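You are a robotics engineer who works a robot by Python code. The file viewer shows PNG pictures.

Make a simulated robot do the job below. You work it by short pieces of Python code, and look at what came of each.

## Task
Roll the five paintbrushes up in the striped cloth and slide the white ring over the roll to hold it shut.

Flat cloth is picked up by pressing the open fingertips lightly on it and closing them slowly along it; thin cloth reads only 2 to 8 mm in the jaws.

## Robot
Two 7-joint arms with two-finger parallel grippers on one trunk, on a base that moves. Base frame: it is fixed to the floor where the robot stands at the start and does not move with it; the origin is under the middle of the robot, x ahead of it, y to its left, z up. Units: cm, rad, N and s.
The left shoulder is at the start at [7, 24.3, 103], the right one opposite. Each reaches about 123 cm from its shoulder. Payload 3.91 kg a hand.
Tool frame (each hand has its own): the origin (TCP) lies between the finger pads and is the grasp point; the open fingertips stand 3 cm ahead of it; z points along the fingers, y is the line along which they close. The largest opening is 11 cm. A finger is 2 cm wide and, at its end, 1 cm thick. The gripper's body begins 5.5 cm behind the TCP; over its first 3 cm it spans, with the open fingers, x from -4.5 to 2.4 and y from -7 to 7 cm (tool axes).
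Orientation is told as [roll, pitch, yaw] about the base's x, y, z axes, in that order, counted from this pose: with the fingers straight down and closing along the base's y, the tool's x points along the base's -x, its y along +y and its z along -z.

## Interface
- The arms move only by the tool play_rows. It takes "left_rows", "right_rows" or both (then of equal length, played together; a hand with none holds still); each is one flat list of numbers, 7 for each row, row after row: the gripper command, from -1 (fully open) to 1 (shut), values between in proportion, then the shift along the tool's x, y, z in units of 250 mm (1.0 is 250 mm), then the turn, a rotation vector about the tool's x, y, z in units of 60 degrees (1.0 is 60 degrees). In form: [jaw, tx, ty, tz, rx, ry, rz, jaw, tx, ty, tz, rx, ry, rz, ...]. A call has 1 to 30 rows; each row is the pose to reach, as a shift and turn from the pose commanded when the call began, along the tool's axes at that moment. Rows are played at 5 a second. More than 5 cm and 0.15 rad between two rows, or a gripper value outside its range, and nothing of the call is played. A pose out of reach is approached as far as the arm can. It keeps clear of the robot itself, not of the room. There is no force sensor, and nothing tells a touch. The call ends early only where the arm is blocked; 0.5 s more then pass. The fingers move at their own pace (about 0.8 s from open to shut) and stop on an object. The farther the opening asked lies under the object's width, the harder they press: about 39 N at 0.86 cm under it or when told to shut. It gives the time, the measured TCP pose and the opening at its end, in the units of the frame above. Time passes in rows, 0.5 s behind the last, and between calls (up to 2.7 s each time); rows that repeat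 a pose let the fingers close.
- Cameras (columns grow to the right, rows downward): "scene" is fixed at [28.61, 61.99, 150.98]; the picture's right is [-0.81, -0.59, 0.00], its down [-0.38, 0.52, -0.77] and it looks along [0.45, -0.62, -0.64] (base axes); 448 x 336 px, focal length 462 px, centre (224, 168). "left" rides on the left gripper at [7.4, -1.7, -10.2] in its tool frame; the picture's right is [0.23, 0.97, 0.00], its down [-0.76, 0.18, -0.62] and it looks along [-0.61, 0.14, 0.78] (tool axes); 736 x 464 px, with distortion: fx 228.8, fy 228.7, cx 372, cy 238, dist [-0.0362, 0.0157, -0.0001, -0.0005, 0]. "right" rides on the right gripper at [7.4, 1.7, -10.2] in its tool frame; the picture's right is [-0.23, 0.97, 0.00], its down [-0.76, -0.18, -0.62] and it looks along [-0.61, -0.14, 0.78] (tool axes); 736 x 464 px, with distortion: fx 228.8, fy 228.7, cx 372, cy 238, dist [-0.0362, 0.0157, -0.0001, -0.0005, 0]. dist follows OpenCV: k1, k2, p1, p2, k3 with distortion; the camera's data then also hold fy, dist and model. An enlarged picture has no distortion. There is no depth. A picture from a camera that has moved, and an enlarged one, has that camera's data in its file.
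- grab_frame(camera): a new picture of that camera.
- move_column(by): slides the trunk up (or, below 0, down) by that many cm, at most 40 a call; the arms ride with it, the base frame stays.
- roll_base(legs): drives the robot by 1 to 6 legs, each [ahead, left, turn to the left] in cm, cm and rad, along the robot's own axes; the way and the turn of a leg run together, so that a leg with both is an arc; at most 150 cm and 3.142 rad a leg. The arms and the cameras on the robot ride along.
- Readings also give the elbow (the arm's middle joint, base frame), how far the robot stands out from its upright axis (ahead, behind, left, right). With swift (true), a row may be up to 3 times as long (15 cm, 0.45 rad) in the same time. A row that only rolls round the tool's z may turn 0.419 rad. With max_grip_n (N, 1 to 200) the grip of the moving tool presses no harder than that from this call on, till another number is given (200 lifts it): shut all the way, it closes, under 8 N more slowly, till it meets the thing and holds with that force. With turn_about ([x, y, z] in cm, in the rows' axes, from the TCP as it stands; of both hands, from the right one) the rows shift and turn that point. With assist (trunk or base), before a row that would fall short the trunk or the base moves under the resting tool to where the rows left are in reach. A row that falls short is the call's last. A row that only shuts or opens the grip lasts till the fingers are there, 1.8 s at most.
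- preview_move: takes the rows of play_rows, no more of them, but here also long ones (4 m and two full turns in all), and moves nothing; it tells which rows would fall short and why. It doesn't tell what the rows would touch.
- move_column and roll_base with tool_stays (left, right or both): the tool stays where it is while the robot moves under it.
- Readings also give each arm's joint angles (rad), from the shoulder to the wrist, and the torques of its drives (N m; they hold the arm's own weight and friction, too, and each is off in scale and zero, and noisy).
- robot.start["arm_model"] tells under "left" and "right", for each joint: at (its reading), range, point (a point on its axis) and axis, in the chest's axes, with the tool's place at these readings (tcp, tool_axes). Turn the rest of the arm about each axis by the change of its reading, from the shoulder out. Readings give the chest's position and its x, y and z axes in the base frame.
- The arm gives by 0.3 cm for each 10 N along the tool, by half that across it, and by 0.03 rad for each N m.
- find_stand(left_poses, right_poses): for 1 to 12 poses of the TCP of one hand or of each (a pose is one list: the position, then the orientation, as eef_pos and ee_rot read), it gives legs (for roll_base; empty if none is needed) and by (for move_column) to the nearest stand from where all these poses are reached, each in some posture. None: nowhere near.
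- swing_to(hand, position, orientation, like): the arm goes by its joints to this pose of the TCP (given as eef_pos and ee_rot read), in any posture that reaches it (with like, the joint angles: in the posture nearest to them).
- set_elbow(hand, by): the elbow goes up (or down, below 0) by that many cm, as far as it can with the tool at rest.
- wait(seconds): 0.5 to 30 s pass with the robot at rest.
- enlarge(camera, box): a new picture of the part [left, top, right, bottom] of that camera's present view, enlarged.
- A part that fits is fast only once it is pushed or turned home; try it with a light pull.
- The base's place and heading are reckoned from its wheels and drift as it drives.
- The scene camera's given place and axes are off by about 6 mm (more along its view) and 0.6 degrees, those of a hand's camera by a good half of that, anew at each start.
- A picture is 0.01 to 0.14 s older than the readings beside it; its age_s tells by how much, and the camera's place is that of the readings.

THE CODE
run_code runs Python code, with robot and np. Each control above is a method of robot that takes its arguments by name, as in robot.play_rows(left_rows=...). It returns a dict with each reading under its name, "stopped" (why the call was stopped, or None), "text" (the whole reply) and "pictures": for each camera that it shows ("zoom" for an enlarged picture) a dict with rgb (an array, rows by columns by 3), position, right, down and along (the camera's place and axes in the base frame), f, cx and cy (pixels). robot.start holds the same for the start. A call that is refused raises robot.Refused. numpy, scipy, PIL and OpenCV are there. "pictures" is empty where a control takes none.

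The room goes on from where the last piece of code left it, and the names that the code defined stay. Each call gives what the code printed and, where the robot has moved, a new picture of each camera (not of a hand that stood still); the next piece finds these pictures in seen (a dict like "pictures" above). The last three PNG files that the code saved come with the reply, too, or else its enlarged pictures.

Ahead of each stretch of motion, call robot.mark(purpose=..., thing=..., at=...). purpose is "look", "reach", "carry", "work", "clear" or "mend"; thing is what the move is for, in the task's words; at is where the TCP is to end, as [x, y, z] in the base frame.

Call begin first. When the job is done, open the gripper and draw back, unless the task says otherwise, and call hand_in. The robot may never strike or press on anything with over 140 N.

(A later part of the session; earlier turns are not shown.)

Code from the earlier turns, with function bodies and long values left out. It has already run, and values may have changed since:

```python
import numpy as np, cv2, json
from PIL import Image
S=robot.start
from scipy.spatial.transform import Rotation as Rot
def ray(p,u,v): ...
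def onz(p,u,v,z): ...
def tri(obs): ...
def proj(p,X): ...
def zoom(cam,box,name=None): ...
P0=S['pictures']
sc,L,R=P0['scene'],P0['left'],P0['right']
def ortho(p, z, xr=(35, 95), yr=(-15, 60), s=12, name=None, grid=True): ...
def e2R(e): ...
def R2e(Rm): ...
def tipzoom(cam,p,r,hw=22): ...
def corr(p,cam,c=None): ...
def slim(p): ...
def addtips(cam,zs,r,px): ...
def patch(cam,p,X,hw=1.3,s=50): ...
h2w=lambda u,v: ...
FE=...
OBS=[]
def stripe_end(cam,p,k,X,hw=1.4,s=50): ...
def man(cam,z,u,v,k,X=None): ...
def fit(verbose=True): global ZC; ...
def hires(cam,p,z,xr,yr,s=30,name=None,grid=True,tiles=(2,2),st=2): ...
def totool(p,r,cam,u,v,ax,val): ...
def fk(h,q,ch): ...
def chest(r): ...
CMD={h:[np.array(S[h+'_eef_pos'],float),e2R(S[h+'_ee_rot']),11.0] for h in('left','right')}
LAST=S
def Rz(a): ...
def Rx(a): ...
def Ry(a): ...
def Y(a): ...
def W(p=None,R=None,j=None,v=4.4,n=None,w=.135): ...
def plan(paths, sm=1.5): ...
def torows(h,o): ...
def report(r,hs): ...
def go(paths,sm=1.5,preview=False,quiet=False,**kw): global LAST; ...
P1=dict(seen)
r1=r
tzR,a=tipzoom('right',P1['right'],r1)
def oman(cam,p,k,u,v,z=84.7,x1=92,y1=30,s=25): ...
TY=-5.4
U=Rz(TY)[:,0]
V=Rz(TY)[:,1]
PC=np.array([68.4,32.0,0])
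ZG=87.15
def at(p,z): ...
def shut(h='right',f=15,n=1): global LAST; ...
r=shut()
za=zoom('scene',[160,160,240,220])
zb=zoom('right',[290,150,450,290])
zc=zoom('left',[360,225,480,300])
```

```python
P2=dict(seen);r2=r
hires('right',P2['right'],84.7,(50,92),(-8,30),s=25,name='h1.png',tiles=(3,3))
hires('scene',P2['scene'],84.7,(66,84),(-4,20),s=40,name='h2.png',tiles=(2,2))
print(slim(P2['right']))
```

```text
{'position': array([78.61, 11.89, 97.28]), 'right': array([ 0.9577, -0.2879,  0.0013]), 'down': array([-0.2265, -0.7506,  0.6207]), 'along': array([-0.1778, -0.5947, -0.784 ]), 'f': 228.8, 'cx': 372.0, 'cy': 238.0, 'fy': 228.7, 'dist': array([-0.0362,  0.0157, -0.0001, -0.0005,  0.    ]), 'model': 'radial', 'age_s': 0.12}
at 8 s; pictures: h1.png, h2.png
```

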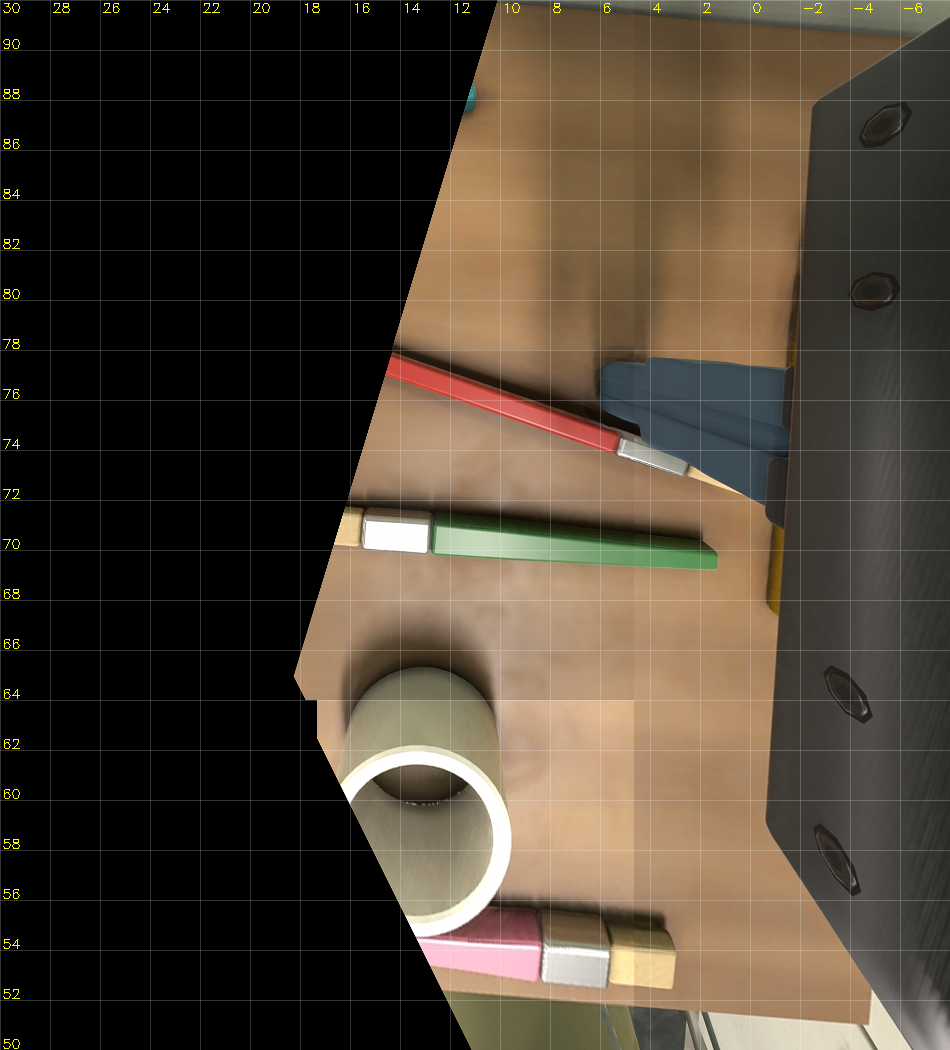

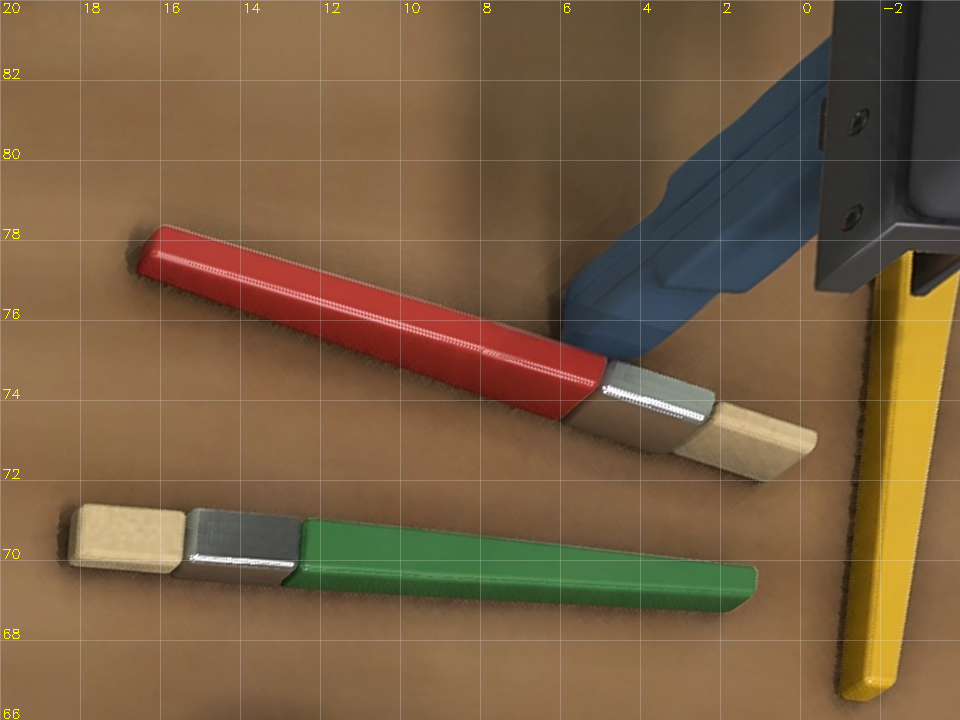

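```python
robot.mark(purpose='mend',thing='red paintbrush',at=[74.2,5.4,88.2])
go(dict(right=[W([75.75,5.0,87.55],v=.6),W([74.3,5.45,88.15],v=.5),W([73.6,6.5,90],v=2)]),sm=1,quiet=True)
robot.mark(purpose='reach',thing='green paintbrush',at=[70.55,13.9,86.85])
r=go(dict(right=[W([70.55,14.0,90],Y(-94.1),3.6,v=2.5),W([70.55,14.0,88.6],v=1)]))
```

```text
7 rows
right pos [70.28 13.71 88.63] err [-0.27 -0.29  0.03] rot err [-0.003  0.001 -0.002] open 3.56 q [1.66, 0.31, -1.58, 1.76, -1.49, 1.56, -0.05] elbow [59.49, -37.31, 107.95]
t 12.3 stopped None
at 12 s; pictures: scene, right
```

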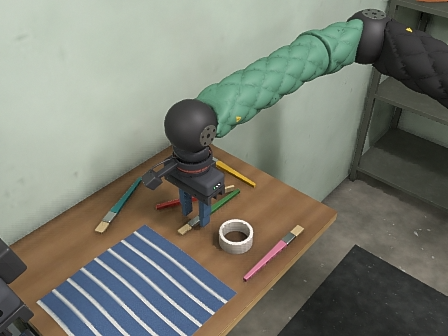

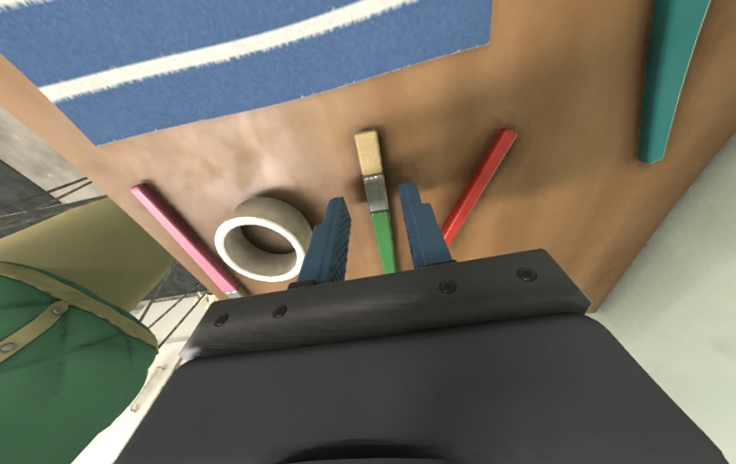

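```python
def look(cam='right'):
    r=robot.grab_frame(camera=cam);return r
r=look();print(r['text'][:700])
P3=dict(seen)
hires('right',r['pictures']['right'],84.6,(50,92),(-2,30),s=25,name='h1.png',tiles=(3,3))
hires('scene',P3['scene'],84.6,(66,84),(-4,20),s=40,name='h2.png',tiles=(2,2))
hires('left',P1['left'],84.6,(66,84),(-4,20),s=40,name='h3.png',tiles=(1,1));0
```

```text
taken
at 12 s; pictures: h1.png, h2.png, h3.png
```

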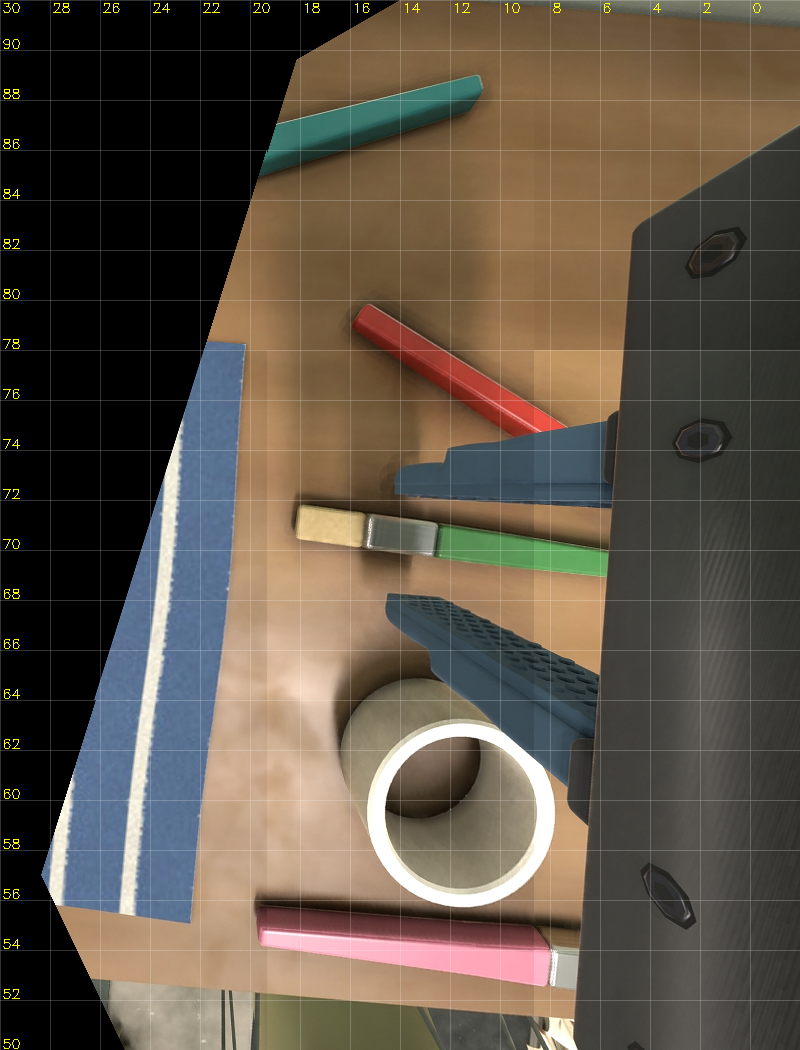

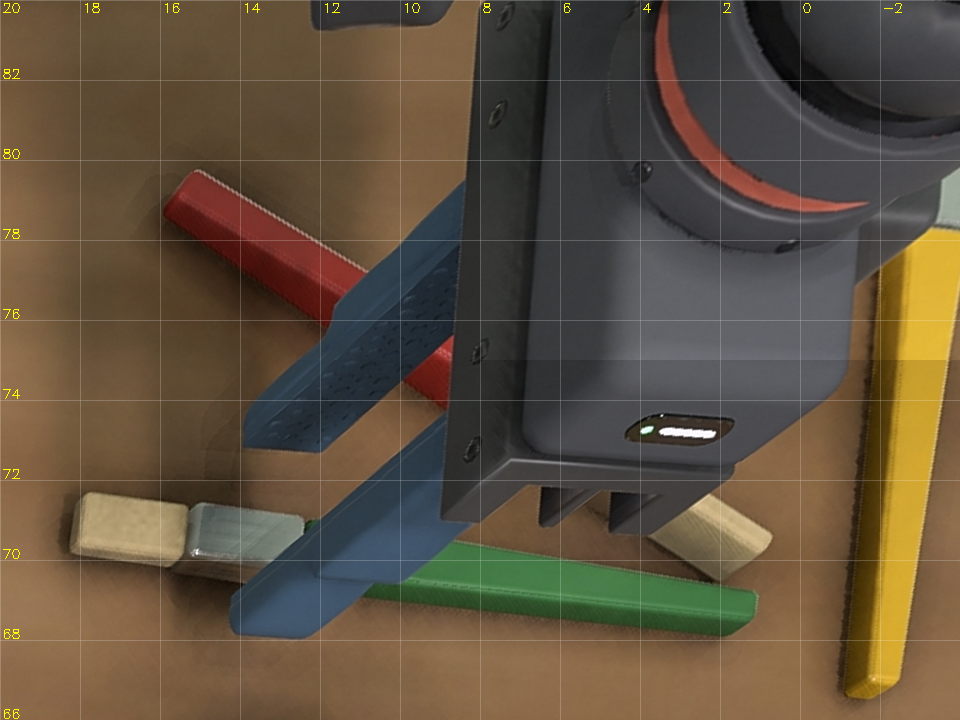

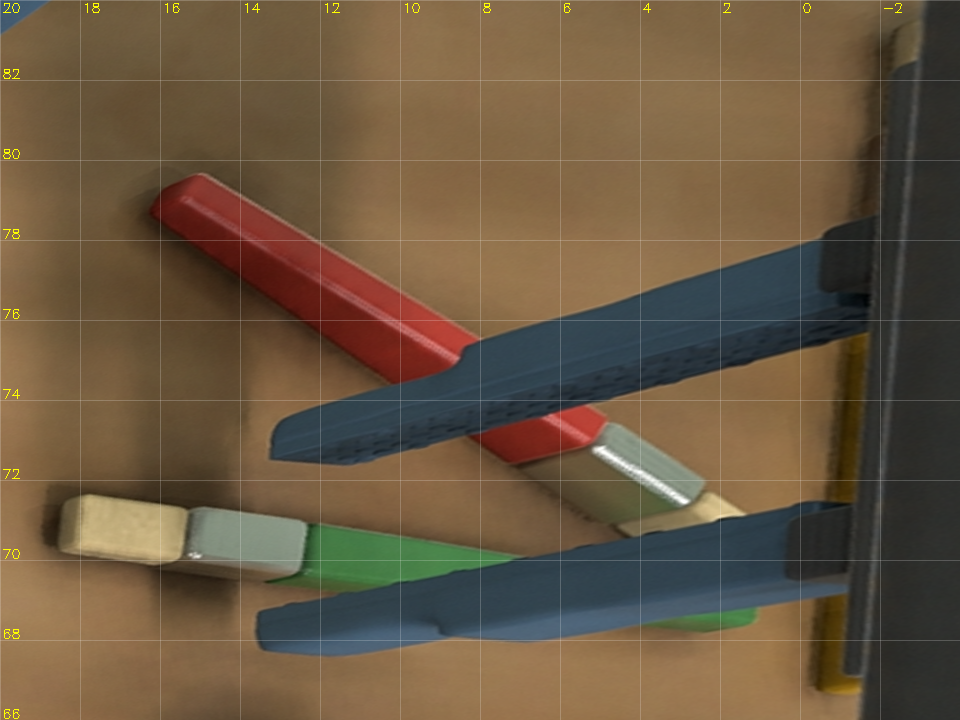

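```python
def camM(p):
    M=np.stack([p['right'],p['down'],p['along']],1);a,_,b=np.linalg.svd(M);return a@b
MOUNT={}
for h in('left','right'):
    Rm=e2R(S[h+'_ee_rot']);p=P0[h];MOUNT[h]=(Rm.T@(p['position']-np.array(S[h+'_eef_pos'])),Rm.T@camM(p))
print(MOUNT)
def now(h):
    p=robot.grab_frame(camera=h)['pictures'][h];Rm=camM(p)@MOUNT[h][1].T
    return p['position']-Rm@MOUNT[h][0],Rm,p
def sync(h,rot=True):
    p,Rm,pic=now(h);print('sync',h,p.round(2),'off',(p-CMD[h][0]).round(2),Rot.from_matrix(Rm@CMD[h][1].T).as_rotvec().round(4));CMD[h][0]=p
    if rot: CMD[h][1]=Rm
    return pic
sync('right');sync('left')
r=go(dict(right=[W([70.6,13.9,87.6],Y(-97.3),3.0,v=.8),W([70.6,13.9,86.85],v=.4),W(n=1)]))
print(r['right_joint torques'])
```

```text
{'left': (array([  7.50927612,  -1.63949155, -10.25587342]), array([[ 0.22891473, -0.76163971, -0.60622026],
       [ 0.97344431,  0.18042068,  0.14090619],
       [ 0.00205493, -0.62237716,  0.78271479]])), 'right': (array([  7.26181273,   1.77272923, -10.00263   ]), array([[-2.25697144e-01, -7.61810829e-01, -6.07210885e-01],
       [ 9.74197491e-01, -1.76631664e-01, -1.40500901e-01],
       [-2.17561129e-04, -6.23253973e-01,  7.82019461e-01]]))}
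sync right [70.31 13.99 88.73] off [-0.24 -0.01  0.13] [-0.0054 -0.0003 -0.0023]
sync left [ 59.58  53.82 111.  ] off [-0.42 -0.18  0.  ] [-0.0028  0.0026  0.0056]
6 rows
right pos [70.76 13.82 86.99] err [ 0.16 -0.08  0.14] rot err [ 0.002 -0.002  0.001] open 3.0 q [1.64, 0.32, -1.59, 1.75, -1.51, 1.54, -0.01] elbow [59.25, -37.59, 106.93]
t 13.6 stopped None
[42.96, 1.48, 13.19, -2.6, -0.19, -0.26, 0.04]
at 14 s; pictures: scene, right
```

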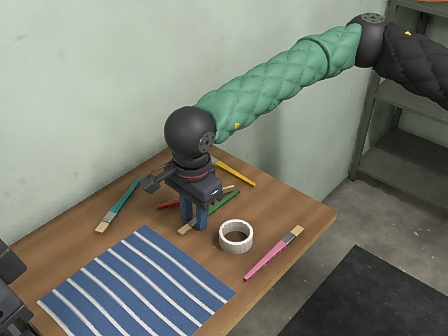

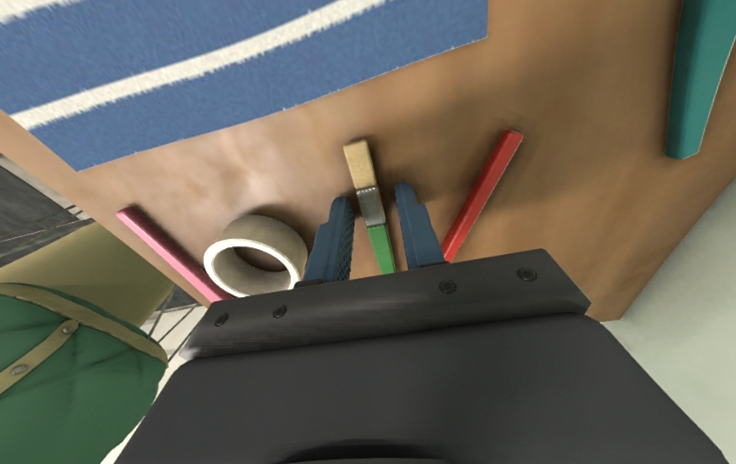

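```python
for rr,PP in((S,P0),(r1,P1),(r2,P2)):
    Rm=e2R(rr['right_ee_rot']);p=PP['right'];print((Rm.T@(p['position']-np.array(rr['right_eef_pos']))).round(2),Rot.from_matrix((Rm.T@camM(p))@MOUNT['right'][1].T).as_rotvec().round(4))
print(now('right')[0],now('right')[0],CMD['right'][0])
zoom('right',[310,125,450,255],'a.png');z=zoom('scene',[165,195,235,247]);Image.fromarray(z['rgb']).resize((896,672),Image.LANCZOS).save('b.png')
```

```text
[  7.26   1.77 -10.  ] [0. 0. 0.]
[  7.38   1.65 -10.07] [ 0.0011 -0.0009  0.0023]
[  7.57   1.72 -10.13] [0.0012 0.0009 0.0012]
[70.66861312 13.94982619 87.13830611] [70.66861312 13.94982619 87.13830611] [70.6  13.9  86.85]
at 14 s; pictures: a.png, b.png
```

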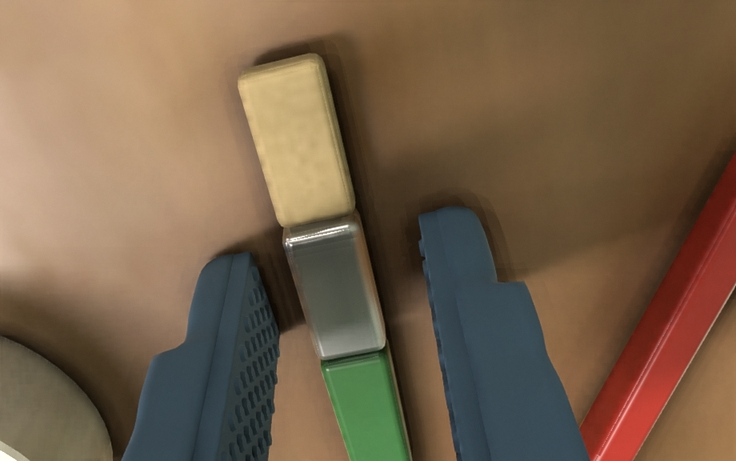

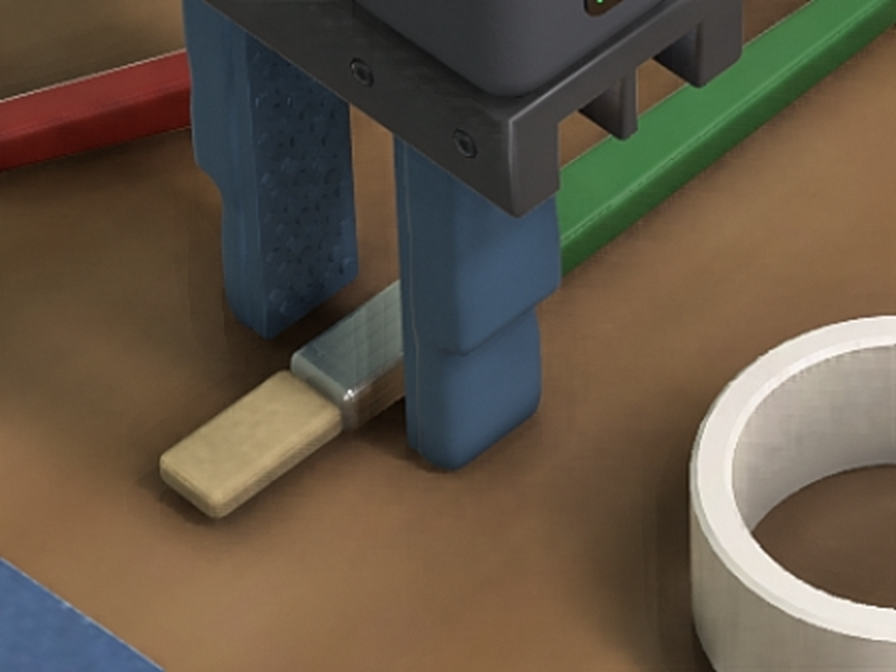

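```python
for h,sg in(('right',1),('left',-1)):
    m=np.array([7.4,1.7*sg,-10.18]);CMD[h][0]=CMD[h][0]+CMD[h][1]@(MOUNT[h][0]-m)
    al=np.array([-7.4,-1.7*sg,0]);al/=np.linalg.norm(al);rt=np.array([-.2239*sg,.9746,0]);th=np.arcsin(.6232)
    a3=al*np.sin(th)+np.array([0,0,np.cos(th)]);d3=al*np.cos(th)-np.array([0,0,np.sin(th)])
    Mn=np.stack([np.cross(d3,a3),d3,a3],1);print(Rot.from_matrix(Mn@MOUNT[h][1].T).as_rotvec().round(4));MOUNT[h]=(m,Mn)
p,Rm,_=now('right');print(p,CMD['right'][0])
ZT=p[2]
go(dict(right=[W(at(CMD['right'][0],ZT+.03),n=1)]),sm=0,quiet=True)
r=shut(f=6)
print(now('right')[0])
zoom('right',[310,125,450,255],'a.png');0
```

```text
[ 0.0002  0.0001 -0.0018]
[-0.0022 -0.0006  0.0052]
[70.71188548 13.80752042 86.96100567] [70.65458101 13.7536915  86.67263   ]
right pos [70.78 13.83 86.99] err [ 0.13  0.08 -0.  ] rot err [ 0.002 -0.     0.   ] open 1.34 q [1.64, 0.32, -1.59, 1.75, -1.51, 1.54, -0.01] elbow [59.35, -37.63, 106.83]
t 15.4 stopped None
[70.72876769 13.82051836 86.95928228]
at 15 s; pictures: scene, right, a.png
```

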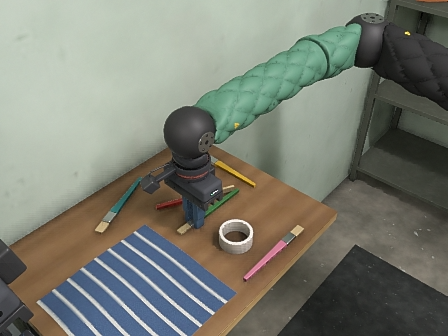

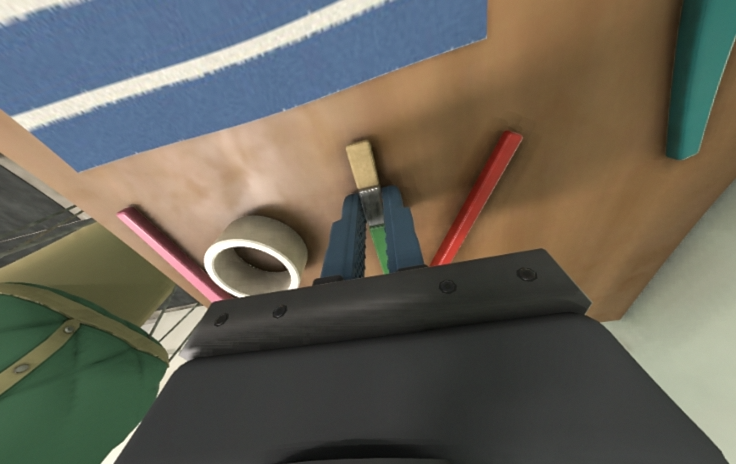

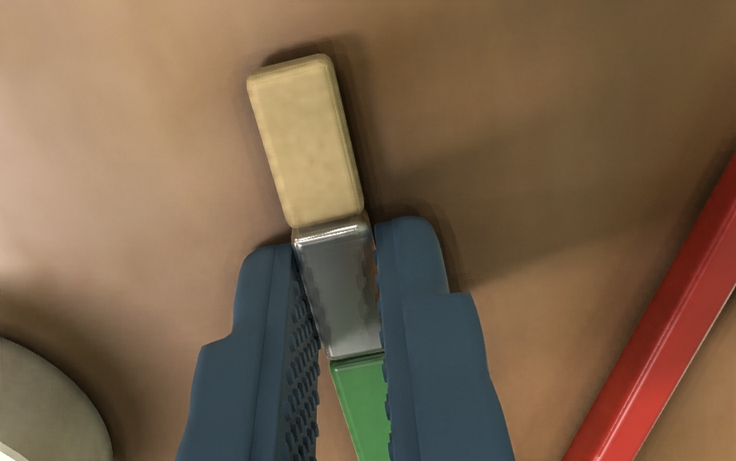

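```python
g=PC+.72*U+4.45*V
robot.mark(purpose='carry',thing='green paintbrush',at=at(g,87.15).tolist())
r=go(dict(right=[W([70.65,14.2,90],v=2),W(at(g-.7*V,90),Y(TY-90),v=4),W(at(g,88.2),v=1.4),W(at(g,87.2),v=.6)]))
p,Rm,pic=now('right');print(p,p-CMD['right'][0])
zoom('right',[290,110,470,275],'a.png');hires('left',P1['left'],84.7,(60,78),(20,44),s=35,name='b.png',tiles=(1,1));0
```

```text
12 rows
right pos [69.65 36.5  87.41] err [0.11 0.14 0.21] rot err [ 0.003 -0.005  0.006] open 1.34 q [1.65, -0.09, -1.58, 1.39, -1.51, 1.54, -0.0] elbow [60.32, -15.29, 107.37]
t 18.1 stopped None
[69.55747548 36.50291719 87.34345644] [0.02188887 0.14042444 0.14345644]
at 18 s; pictures: scene, right, a.png, b.png
```

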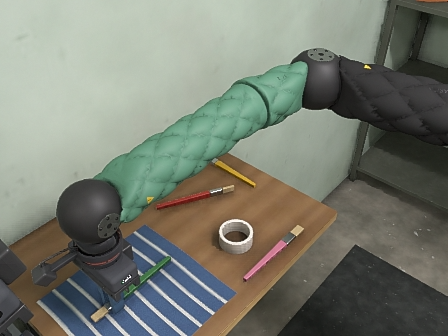

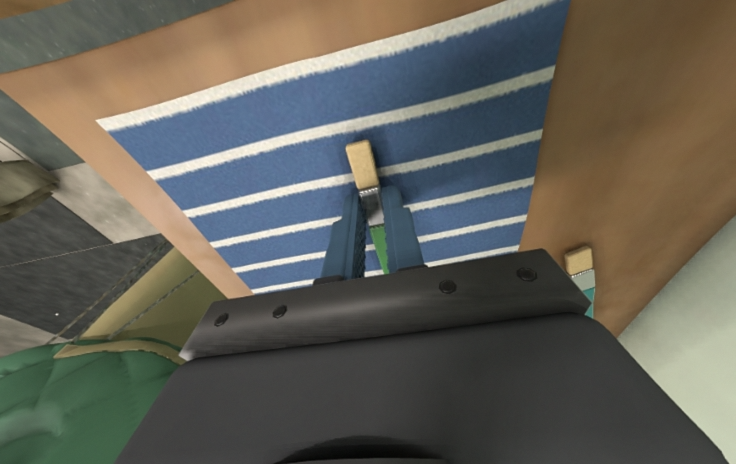

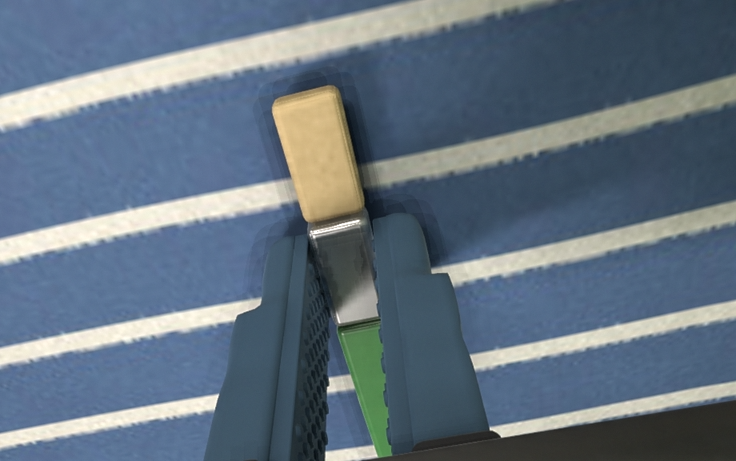

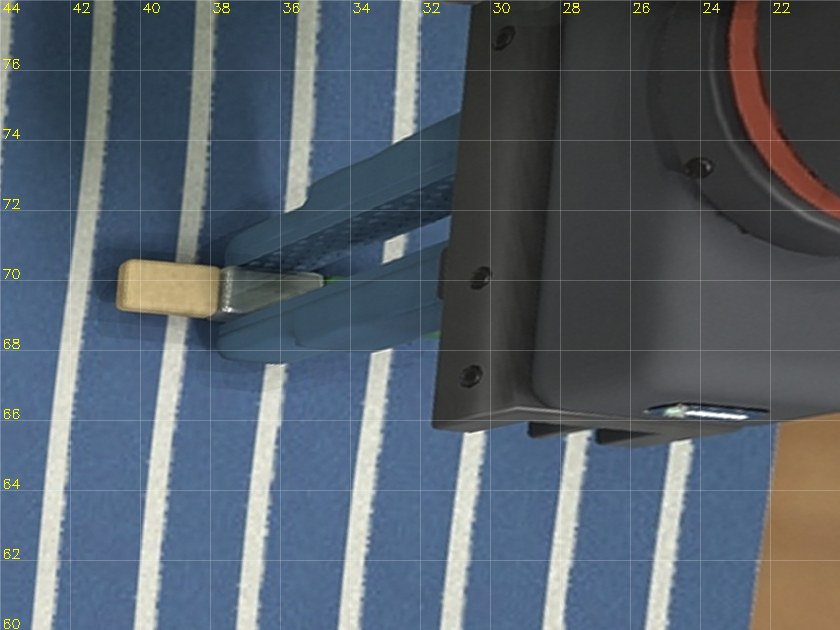

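```python
print(LAST['right_joint torques'])
robot.mark(purpose='clear',thing='green paintbrush',at=at(CMD['right'][0],90).tolist())
def release(h='right',j=2.8):
    global LAST
    hs=[h] if isinstance(h,str) else h
    LAST=robot.play_rows(**{k+'_rows':[1-2*j/11,0,0,0,0,0,0] for k in hs})
    for k in hs: CMD[k][2]=j
    return LAST
release()
p=CMD['right'][0]
robot.mark(purpose='reach',thing='red paintbrush',at=[72.06,5.28,87.05])
r=go(dict(right=[W(at(p,90.5),v=2),W([72.06,5.8,91],Y(-125.5),3.0),W([72.06,5.28,89.3],v=1.3)]))
pic=sync('right')
hires('right',pic,85.4,(66,84),(-4,20),s=40,name='a.png',tiles=(2,2));hires('left',P1['left'],84.95,(60,78),(20,44),s=35,name='b.png',tiles=(2,2));hires('scene',sc,84.95,(60,78),(20,44),s=35,name='c.png',tiles=(2,2));0
```

```text
[48.24, 2.67, 17.44, -1.08, 0.33, -0.17, 0.2]
12 rows
right pos [72.35  5.33 89.36] err [0.29 0.05 0.06] rot err [0.005 0.003 0.003] open 2.97 q [1.68, 0.46, -1.59, 1.81, -1.47, 1.55, 0.39] elbow [56.74, -44.82, 108.38]
t 22.0 stopped None
sync right [72.34  5.3  89.28] off [ 0.28  0.02 -0.02] [0.0043 0.0039 0.0007]
at 22 s; pictures: scene, right, a.png, b.png, c.png
```

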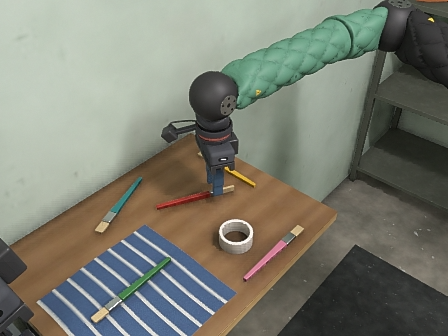

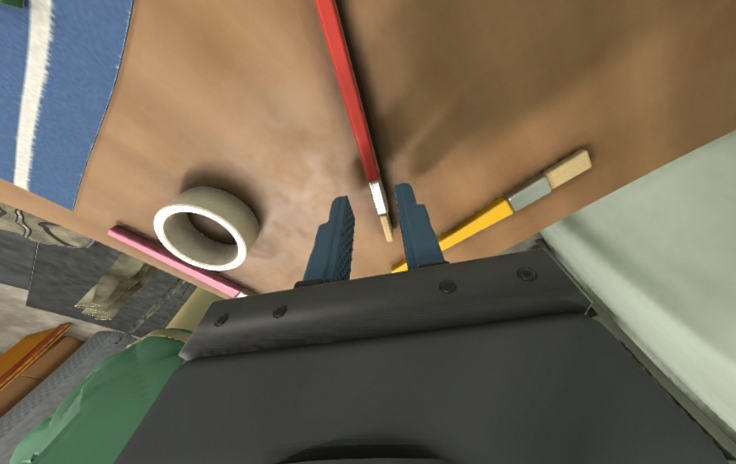

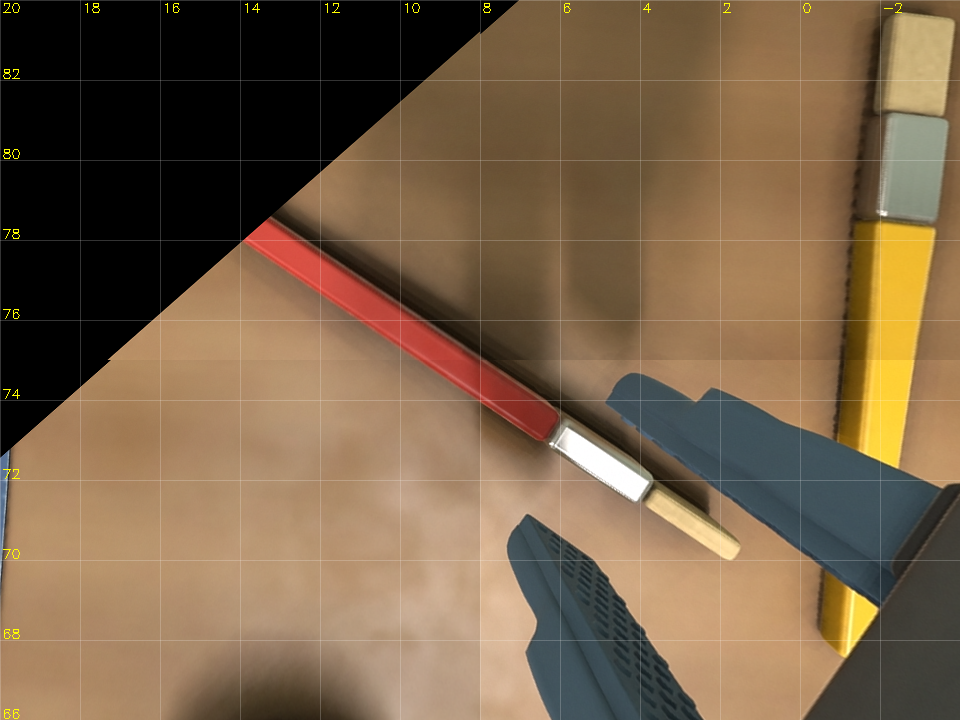

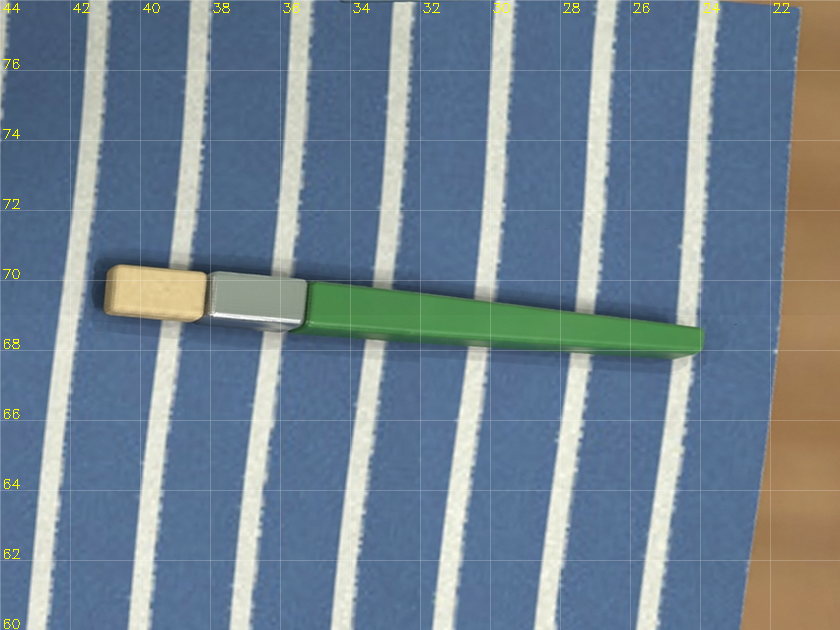

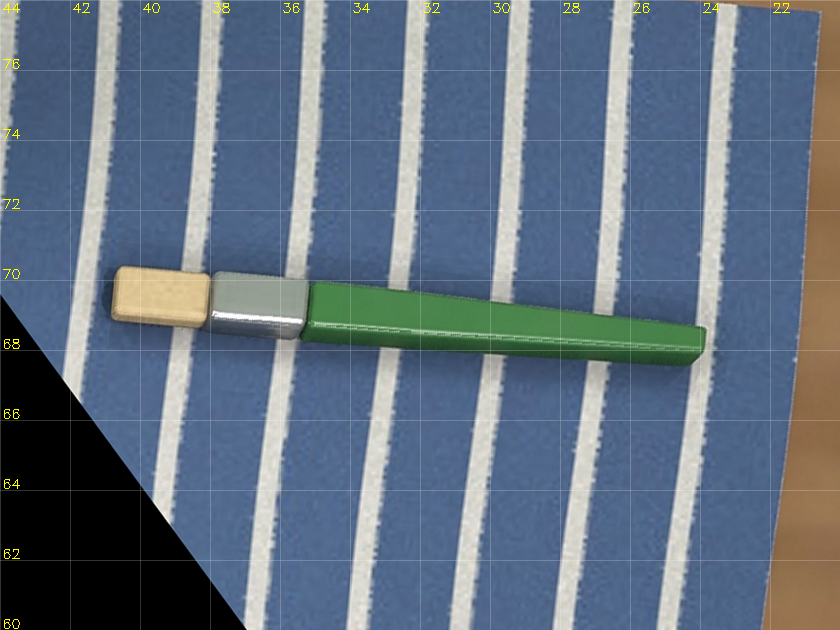

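```python
d=Rz(-33.8)[:,1];gp=np.array([72.45,4.95,0])+2.6*d
go(dict(right=[W(at(gp,88.3),Y(-123.8),2.4,v=1.5),W(at(gp,87.66),v=.4),W(n=1)]))
r=shut(f=6);print(now('right')[0])
assert .5<r['right_opening']<1.0
Uf=Rz(-2.8)[:,0];Vf=Rz(-2.8)[:,1]
fl=np.array([68.55,35.25,0])            # green's near flank at its shoulder
piv=fl+Vf*(-(35.25-32.3)-1.8)-.5*Uf
Rt=Rz(-2.8)@Ry(-40)@Y(-90);print(Rt.round(2))
g=at(piv,84.3)-Rt@np.array([0,-.4,3.7]);print(g)
robot.mark(purpose='carry',thing='red paintbrush',at=g.tolist())
r=go(dict(right=[W(at(gp,91),v=2),W(g+[0,-.5,3.5],Rt,v=4),W(g+[0,0,1.1],v=1.4),W(g+[0,0,.3],v=.6)]))
pic=sync('right');print(g)
zoom('right',[270,0,520,275],'a.png');zoom('left',[365,150,465,240],'b.png');zoom('scene',[80,250,190,332],'c.png');0
```

```text
6 rows
right pos [73.71  7.23 87.68] err [-0.19  0.12  0.02] rot err [-0.    -0.002  0.004] open 2.38 q [1.66, 0.42, -1.6, 1.76, -1.5, 1.54, 0.36] elbow [57.76, -42.79, 107.52]
t 23.4 stopped None
right pos [73.76  7.23 87.7 ] err [-0.14  0.12  0.04] rot err [-0.001 -0.004  0.004] open 0.84 q [1.66, 0.42, -1.6, 1.76, -1.5, 1.54, 0.36] elbow [57.76, -42.79, 107.52]
t 24.8 stopped None
[73.8257864   7.24813085 87.61892579]
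[[ 0.05  0.77  0.64]
 [ 1.   -0.04 -0.03]
 [-0.    0.64 -0.77]]
[65.74913771 30.63130739 87.39147948]
13 rows
right pos [65.54 30.67 87.68] err [-0.21  0.04 -0.01] rot err [ 0.005 -0.002  0.003] open 0.84 q [1.82, -0.03, -1.78, 1.82, -2.06, 1.51, 0.39] elbow [59.41, -19.15, 115.83]
t 27.8 stopped None
sync right [65.54 30.72 87.6 ] off [-0.21  0.08 -0.09] [0.006  0.0014 0.0019]
[65.74913771 30.63130739 87.39147948]
at 28 s; pictures: scene, right, a.png, b.png, c.png
```

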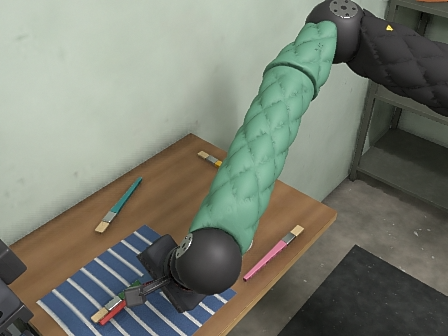

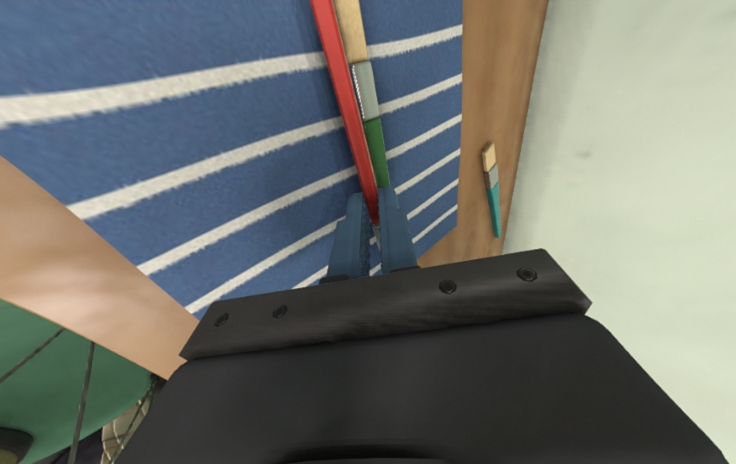

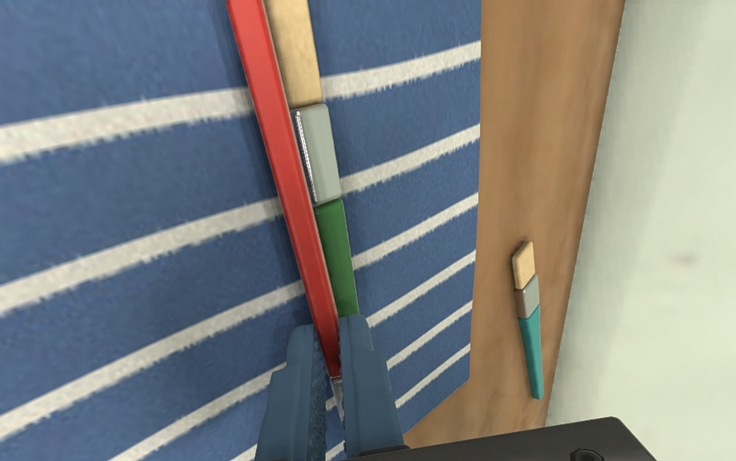

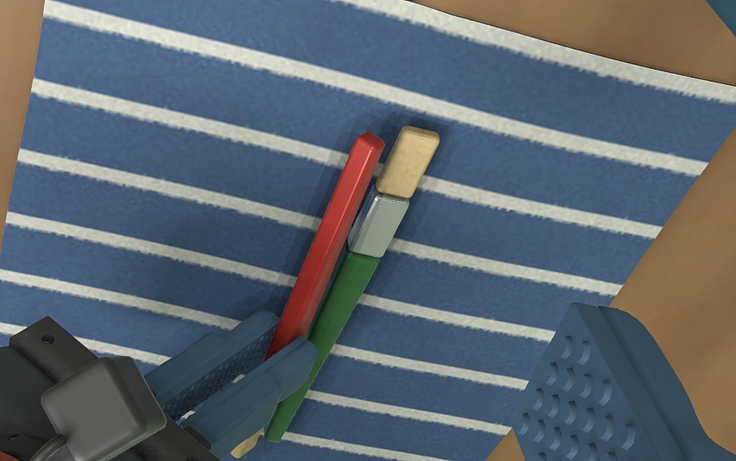

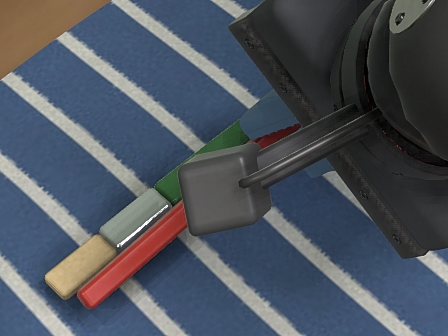

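```python
p=CMD['right'][0]+np.array([.15,0,-.1]);ty=CMD['right'][1][:,1]
go(dict(right=[W(p,n=1),W(n=1)]),sm=0,quiet=True)
robot.mark(purpose='clear',thing='red paintbrush',at=(p-3*Uf+[0,0,3]).tolist())
go(dict(right=[W(p+.25*ty,j=1.6,n=1),W(n=1.5),W(p+.25*ty-1.8*Uf+[0,0,.35],n=2),W(p-3.5*Uf+[0,0,2.5],n=1.5)]),sm=.5,quiet=True)
robot.mark(purpose='reach',thing='pink paintbrush',at=[53.5,6.75,87])
r=go(dict(right=[W([57,18,93],Rz(-4)@Ry(-15)@Y(-90),2.6),W([53.5,7.3,91.5],Y(-96.3),3.2),W([53.5,6.75,89],v=1.4)]))
pic=sync('right')
hires('right',pic,84.75,(48,60),(-2,18),s=40,name='a.png',tiles=(1,2));hires('left',P1['left'],84.95,(62,75),(20,44),s=40,name='b.png',tiles=(1,2));hires('scene',sc,84.95,(62,75),(20,44),s=40,name='c.png',tiles=(1,2));0
```

```text
10 rows
right pos [53.51  6.6  89.22] err [ 0.01 -0.15  0.22] rot err [-0.004 -0.008  0.001] open 3.13 q [1.7, 0.47, -1.57, 2.19, -1.46, 1.53, 0.26] elbow [56.36, -45.16, 109.16]
t 32.4 stopped None
sync right [53.61  6.63 89.19] off [ 0.11 -0.12  0.19] [-0.0037 -0.0067 -0.0014]
at 32 s; pictures: scene, right, a.png, b.png, c.png
```

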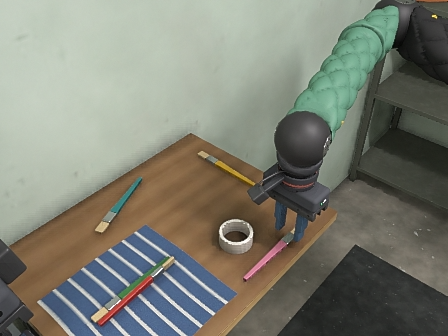

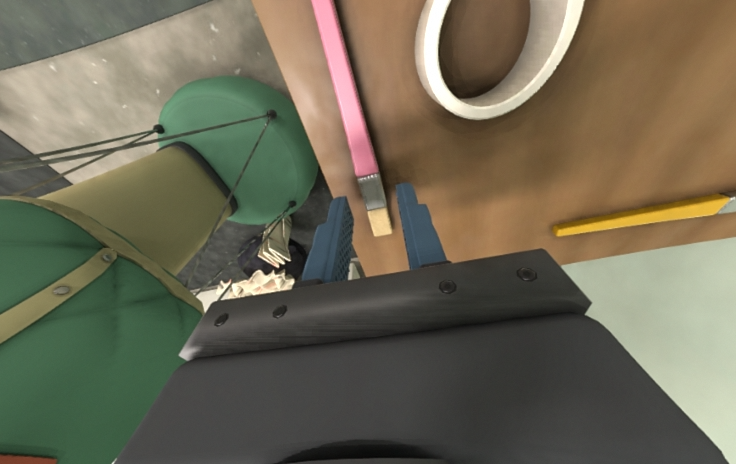

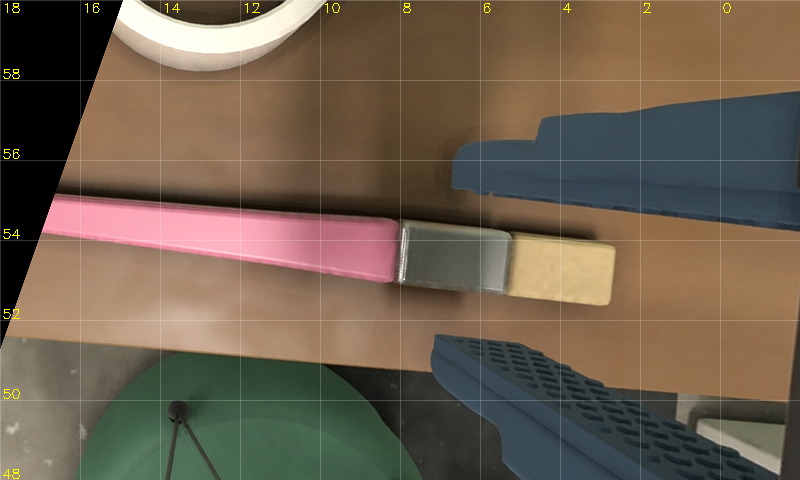

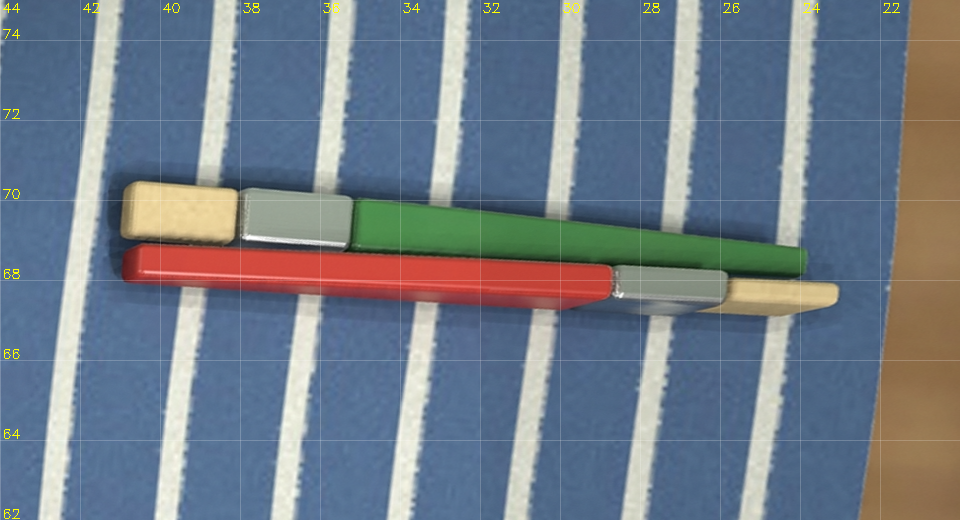

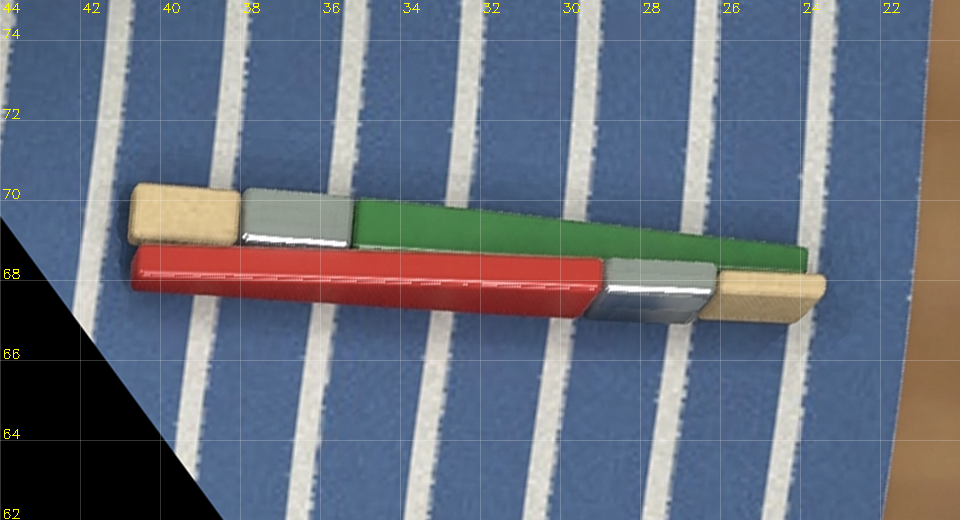

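```python
gp=np.array([53.55,6.6,0])
go(dict(right=[W(at(gp,87.7),Y(-96.2),3.0,v=1),W(at(gp,87.08),v=.4),W(n=1.5)]))
r=shut(f=6);p=now('right')[0];print(p)
assert 1.2<r['right_opening']<1.8
g=np.array([66.91,36.6,88.45])
robot.mark(purpose='carry',thing='pink paintbrush',at=g.tolist())
pp=dict(right=[W(at(gp,91.5),v=2.2),W(at(g,91),Y(-255),w=.145),W(at(g,89),Y(-271.8),v=1.2),W(g,v=.6)])
r=go(pp)
pic=sync('right')
zoom('right',[270,0,520,275],'a.png');hires('left',P1['left'],85.6,(62,75),(20,44),s=40,name='b.png',tiles=(1,2));hires('right',pic,85.6,(62,75),(26,44),s=50,name='c.png',tiles=(1,2));0
```

```text
7 rows
right pos [53.56  6.75 86.94] err [ 0.01  0.15 -0.14] rot err [-0.003  0.001  0.   ] open 3.15 q [1.67, 0.47, -1.6, 2.2, -1.5, 1.52, 0.26] elbow [56.92, -45.18, 107.82]
t 34.5 stopped None
right pos [53.54  6.75 86.95] err [-0.01  0.15 -0.13] rot err [-0.005  0.002  0.   ] open 1.54 q [1.67, 0.47, -1.6, 2.2, -1.5, 1.52, 0.26] elbow [56.72, -45.41, 107.61]
t 36.5 stopped None
[53.54919613  6.76284233 86.89896539]
26 rows
right pos [66.75 36.69 88.33] err [-0.16  0.09 -0.12] rot err [ 0.004 -0.001  0.006] open 1.55 q [2.01, -0.16, -1.96, 1.44, -1.05, 1.19, 3.02] elbow [55.42, -12.29, 124.23]
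t 42.2 stopped None
sync right [66.83 36.7  88.16] off [-0.08  0.1  -0.29] [0.0037 0.0007 0.0013]
at 42 s; pictures: scene, right, a.png, b.png, c.png
```

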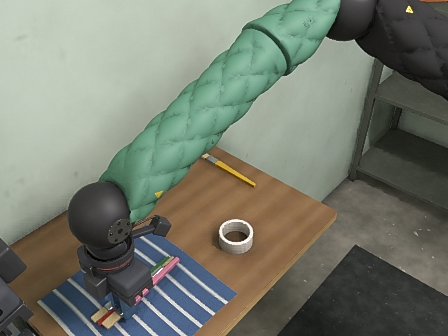

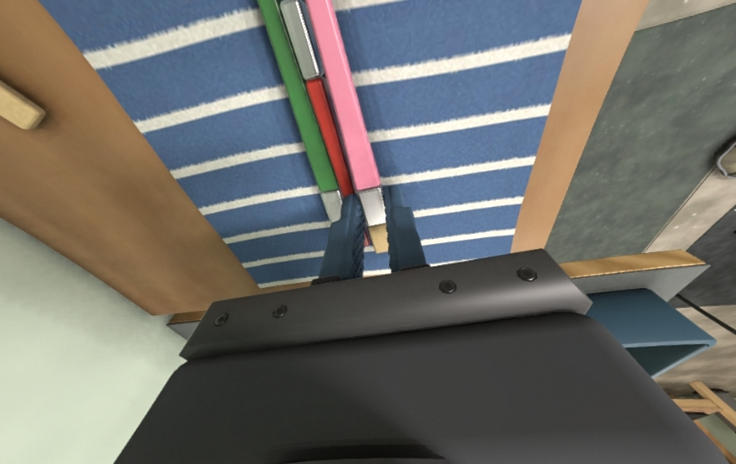

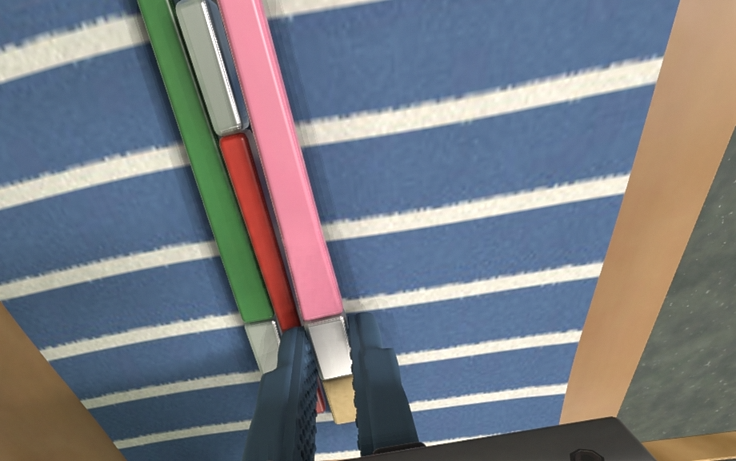

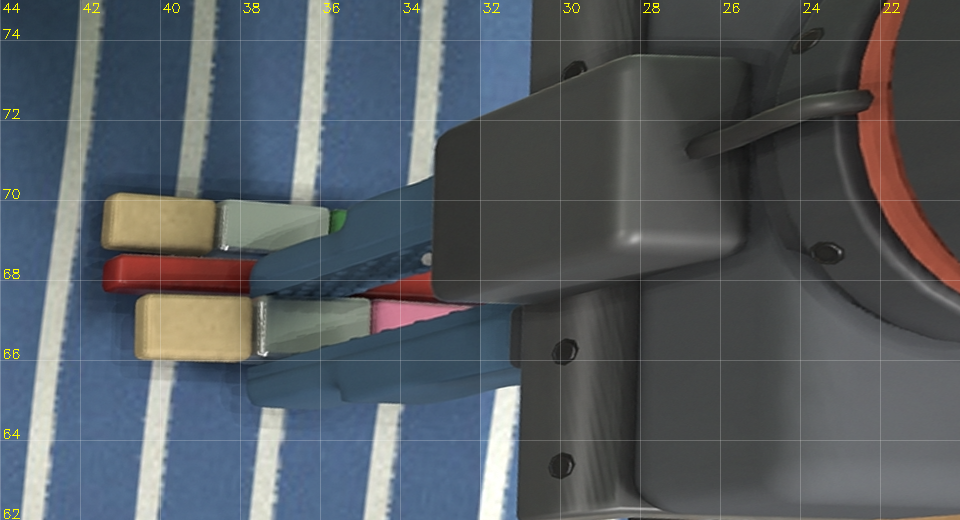

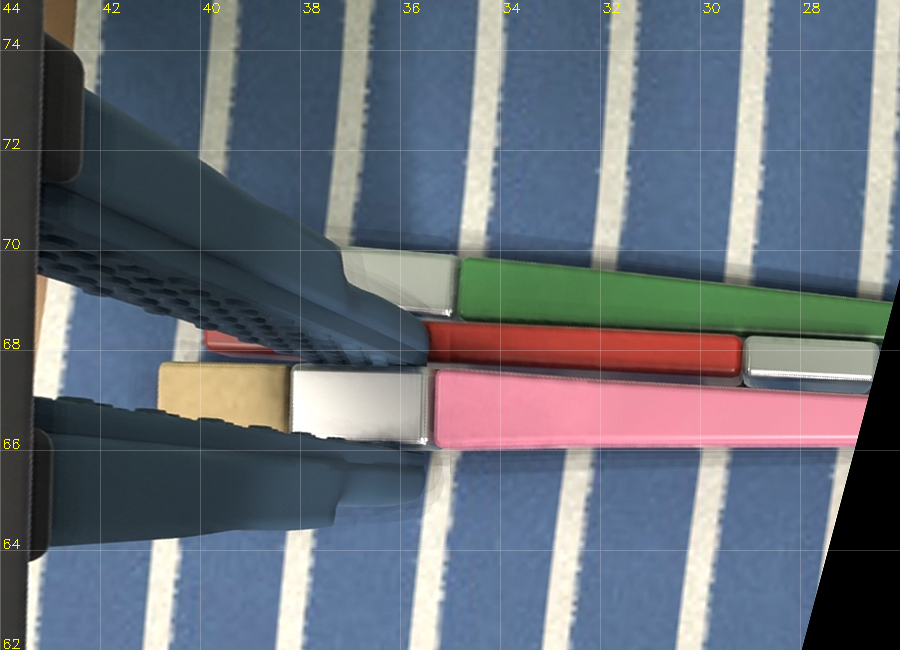

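```python
za=zoom('scene',[110,195,190,255]);zb=zoom('left',[340,190,460,270])
T,Rm,_=now('right')
ims=[]
for cam,z in(('scene',za),('left',zb)):
    im=z['rgb'].copy();q=corr(z,cam);m,Mn=MOUNT['right']
    for a in(-1.8,1.8):
        for b in(-1.8,1.8):
            for c in(0,-3.2):
                X=m+Mn@np.array([a,b,c]);u=proj(q,T+Rm@X)[0];cv2.circle(im,(int(u[0]),int(u[1])),3,(255,0,0) if c==0 else (0,255,0),-1)
                if cam=='left': print(X.round(1),end=' ')
    Image.fromarray(im).save(cam+'.png')
```

```text
[ 9.2  0.3 -9.1] [ 11.1   0.7 -11.6] [  6.4  -0.4 -11.3] [  8.4   0.1 -13.8] [ 8.4  3.8 -9.1] [ 10.3   4.2 -11.6] [  5.6   3.1 -11.3] [  7.6   3.6 -13.8]
at 42 s; pictures: scene.png, left.png
```

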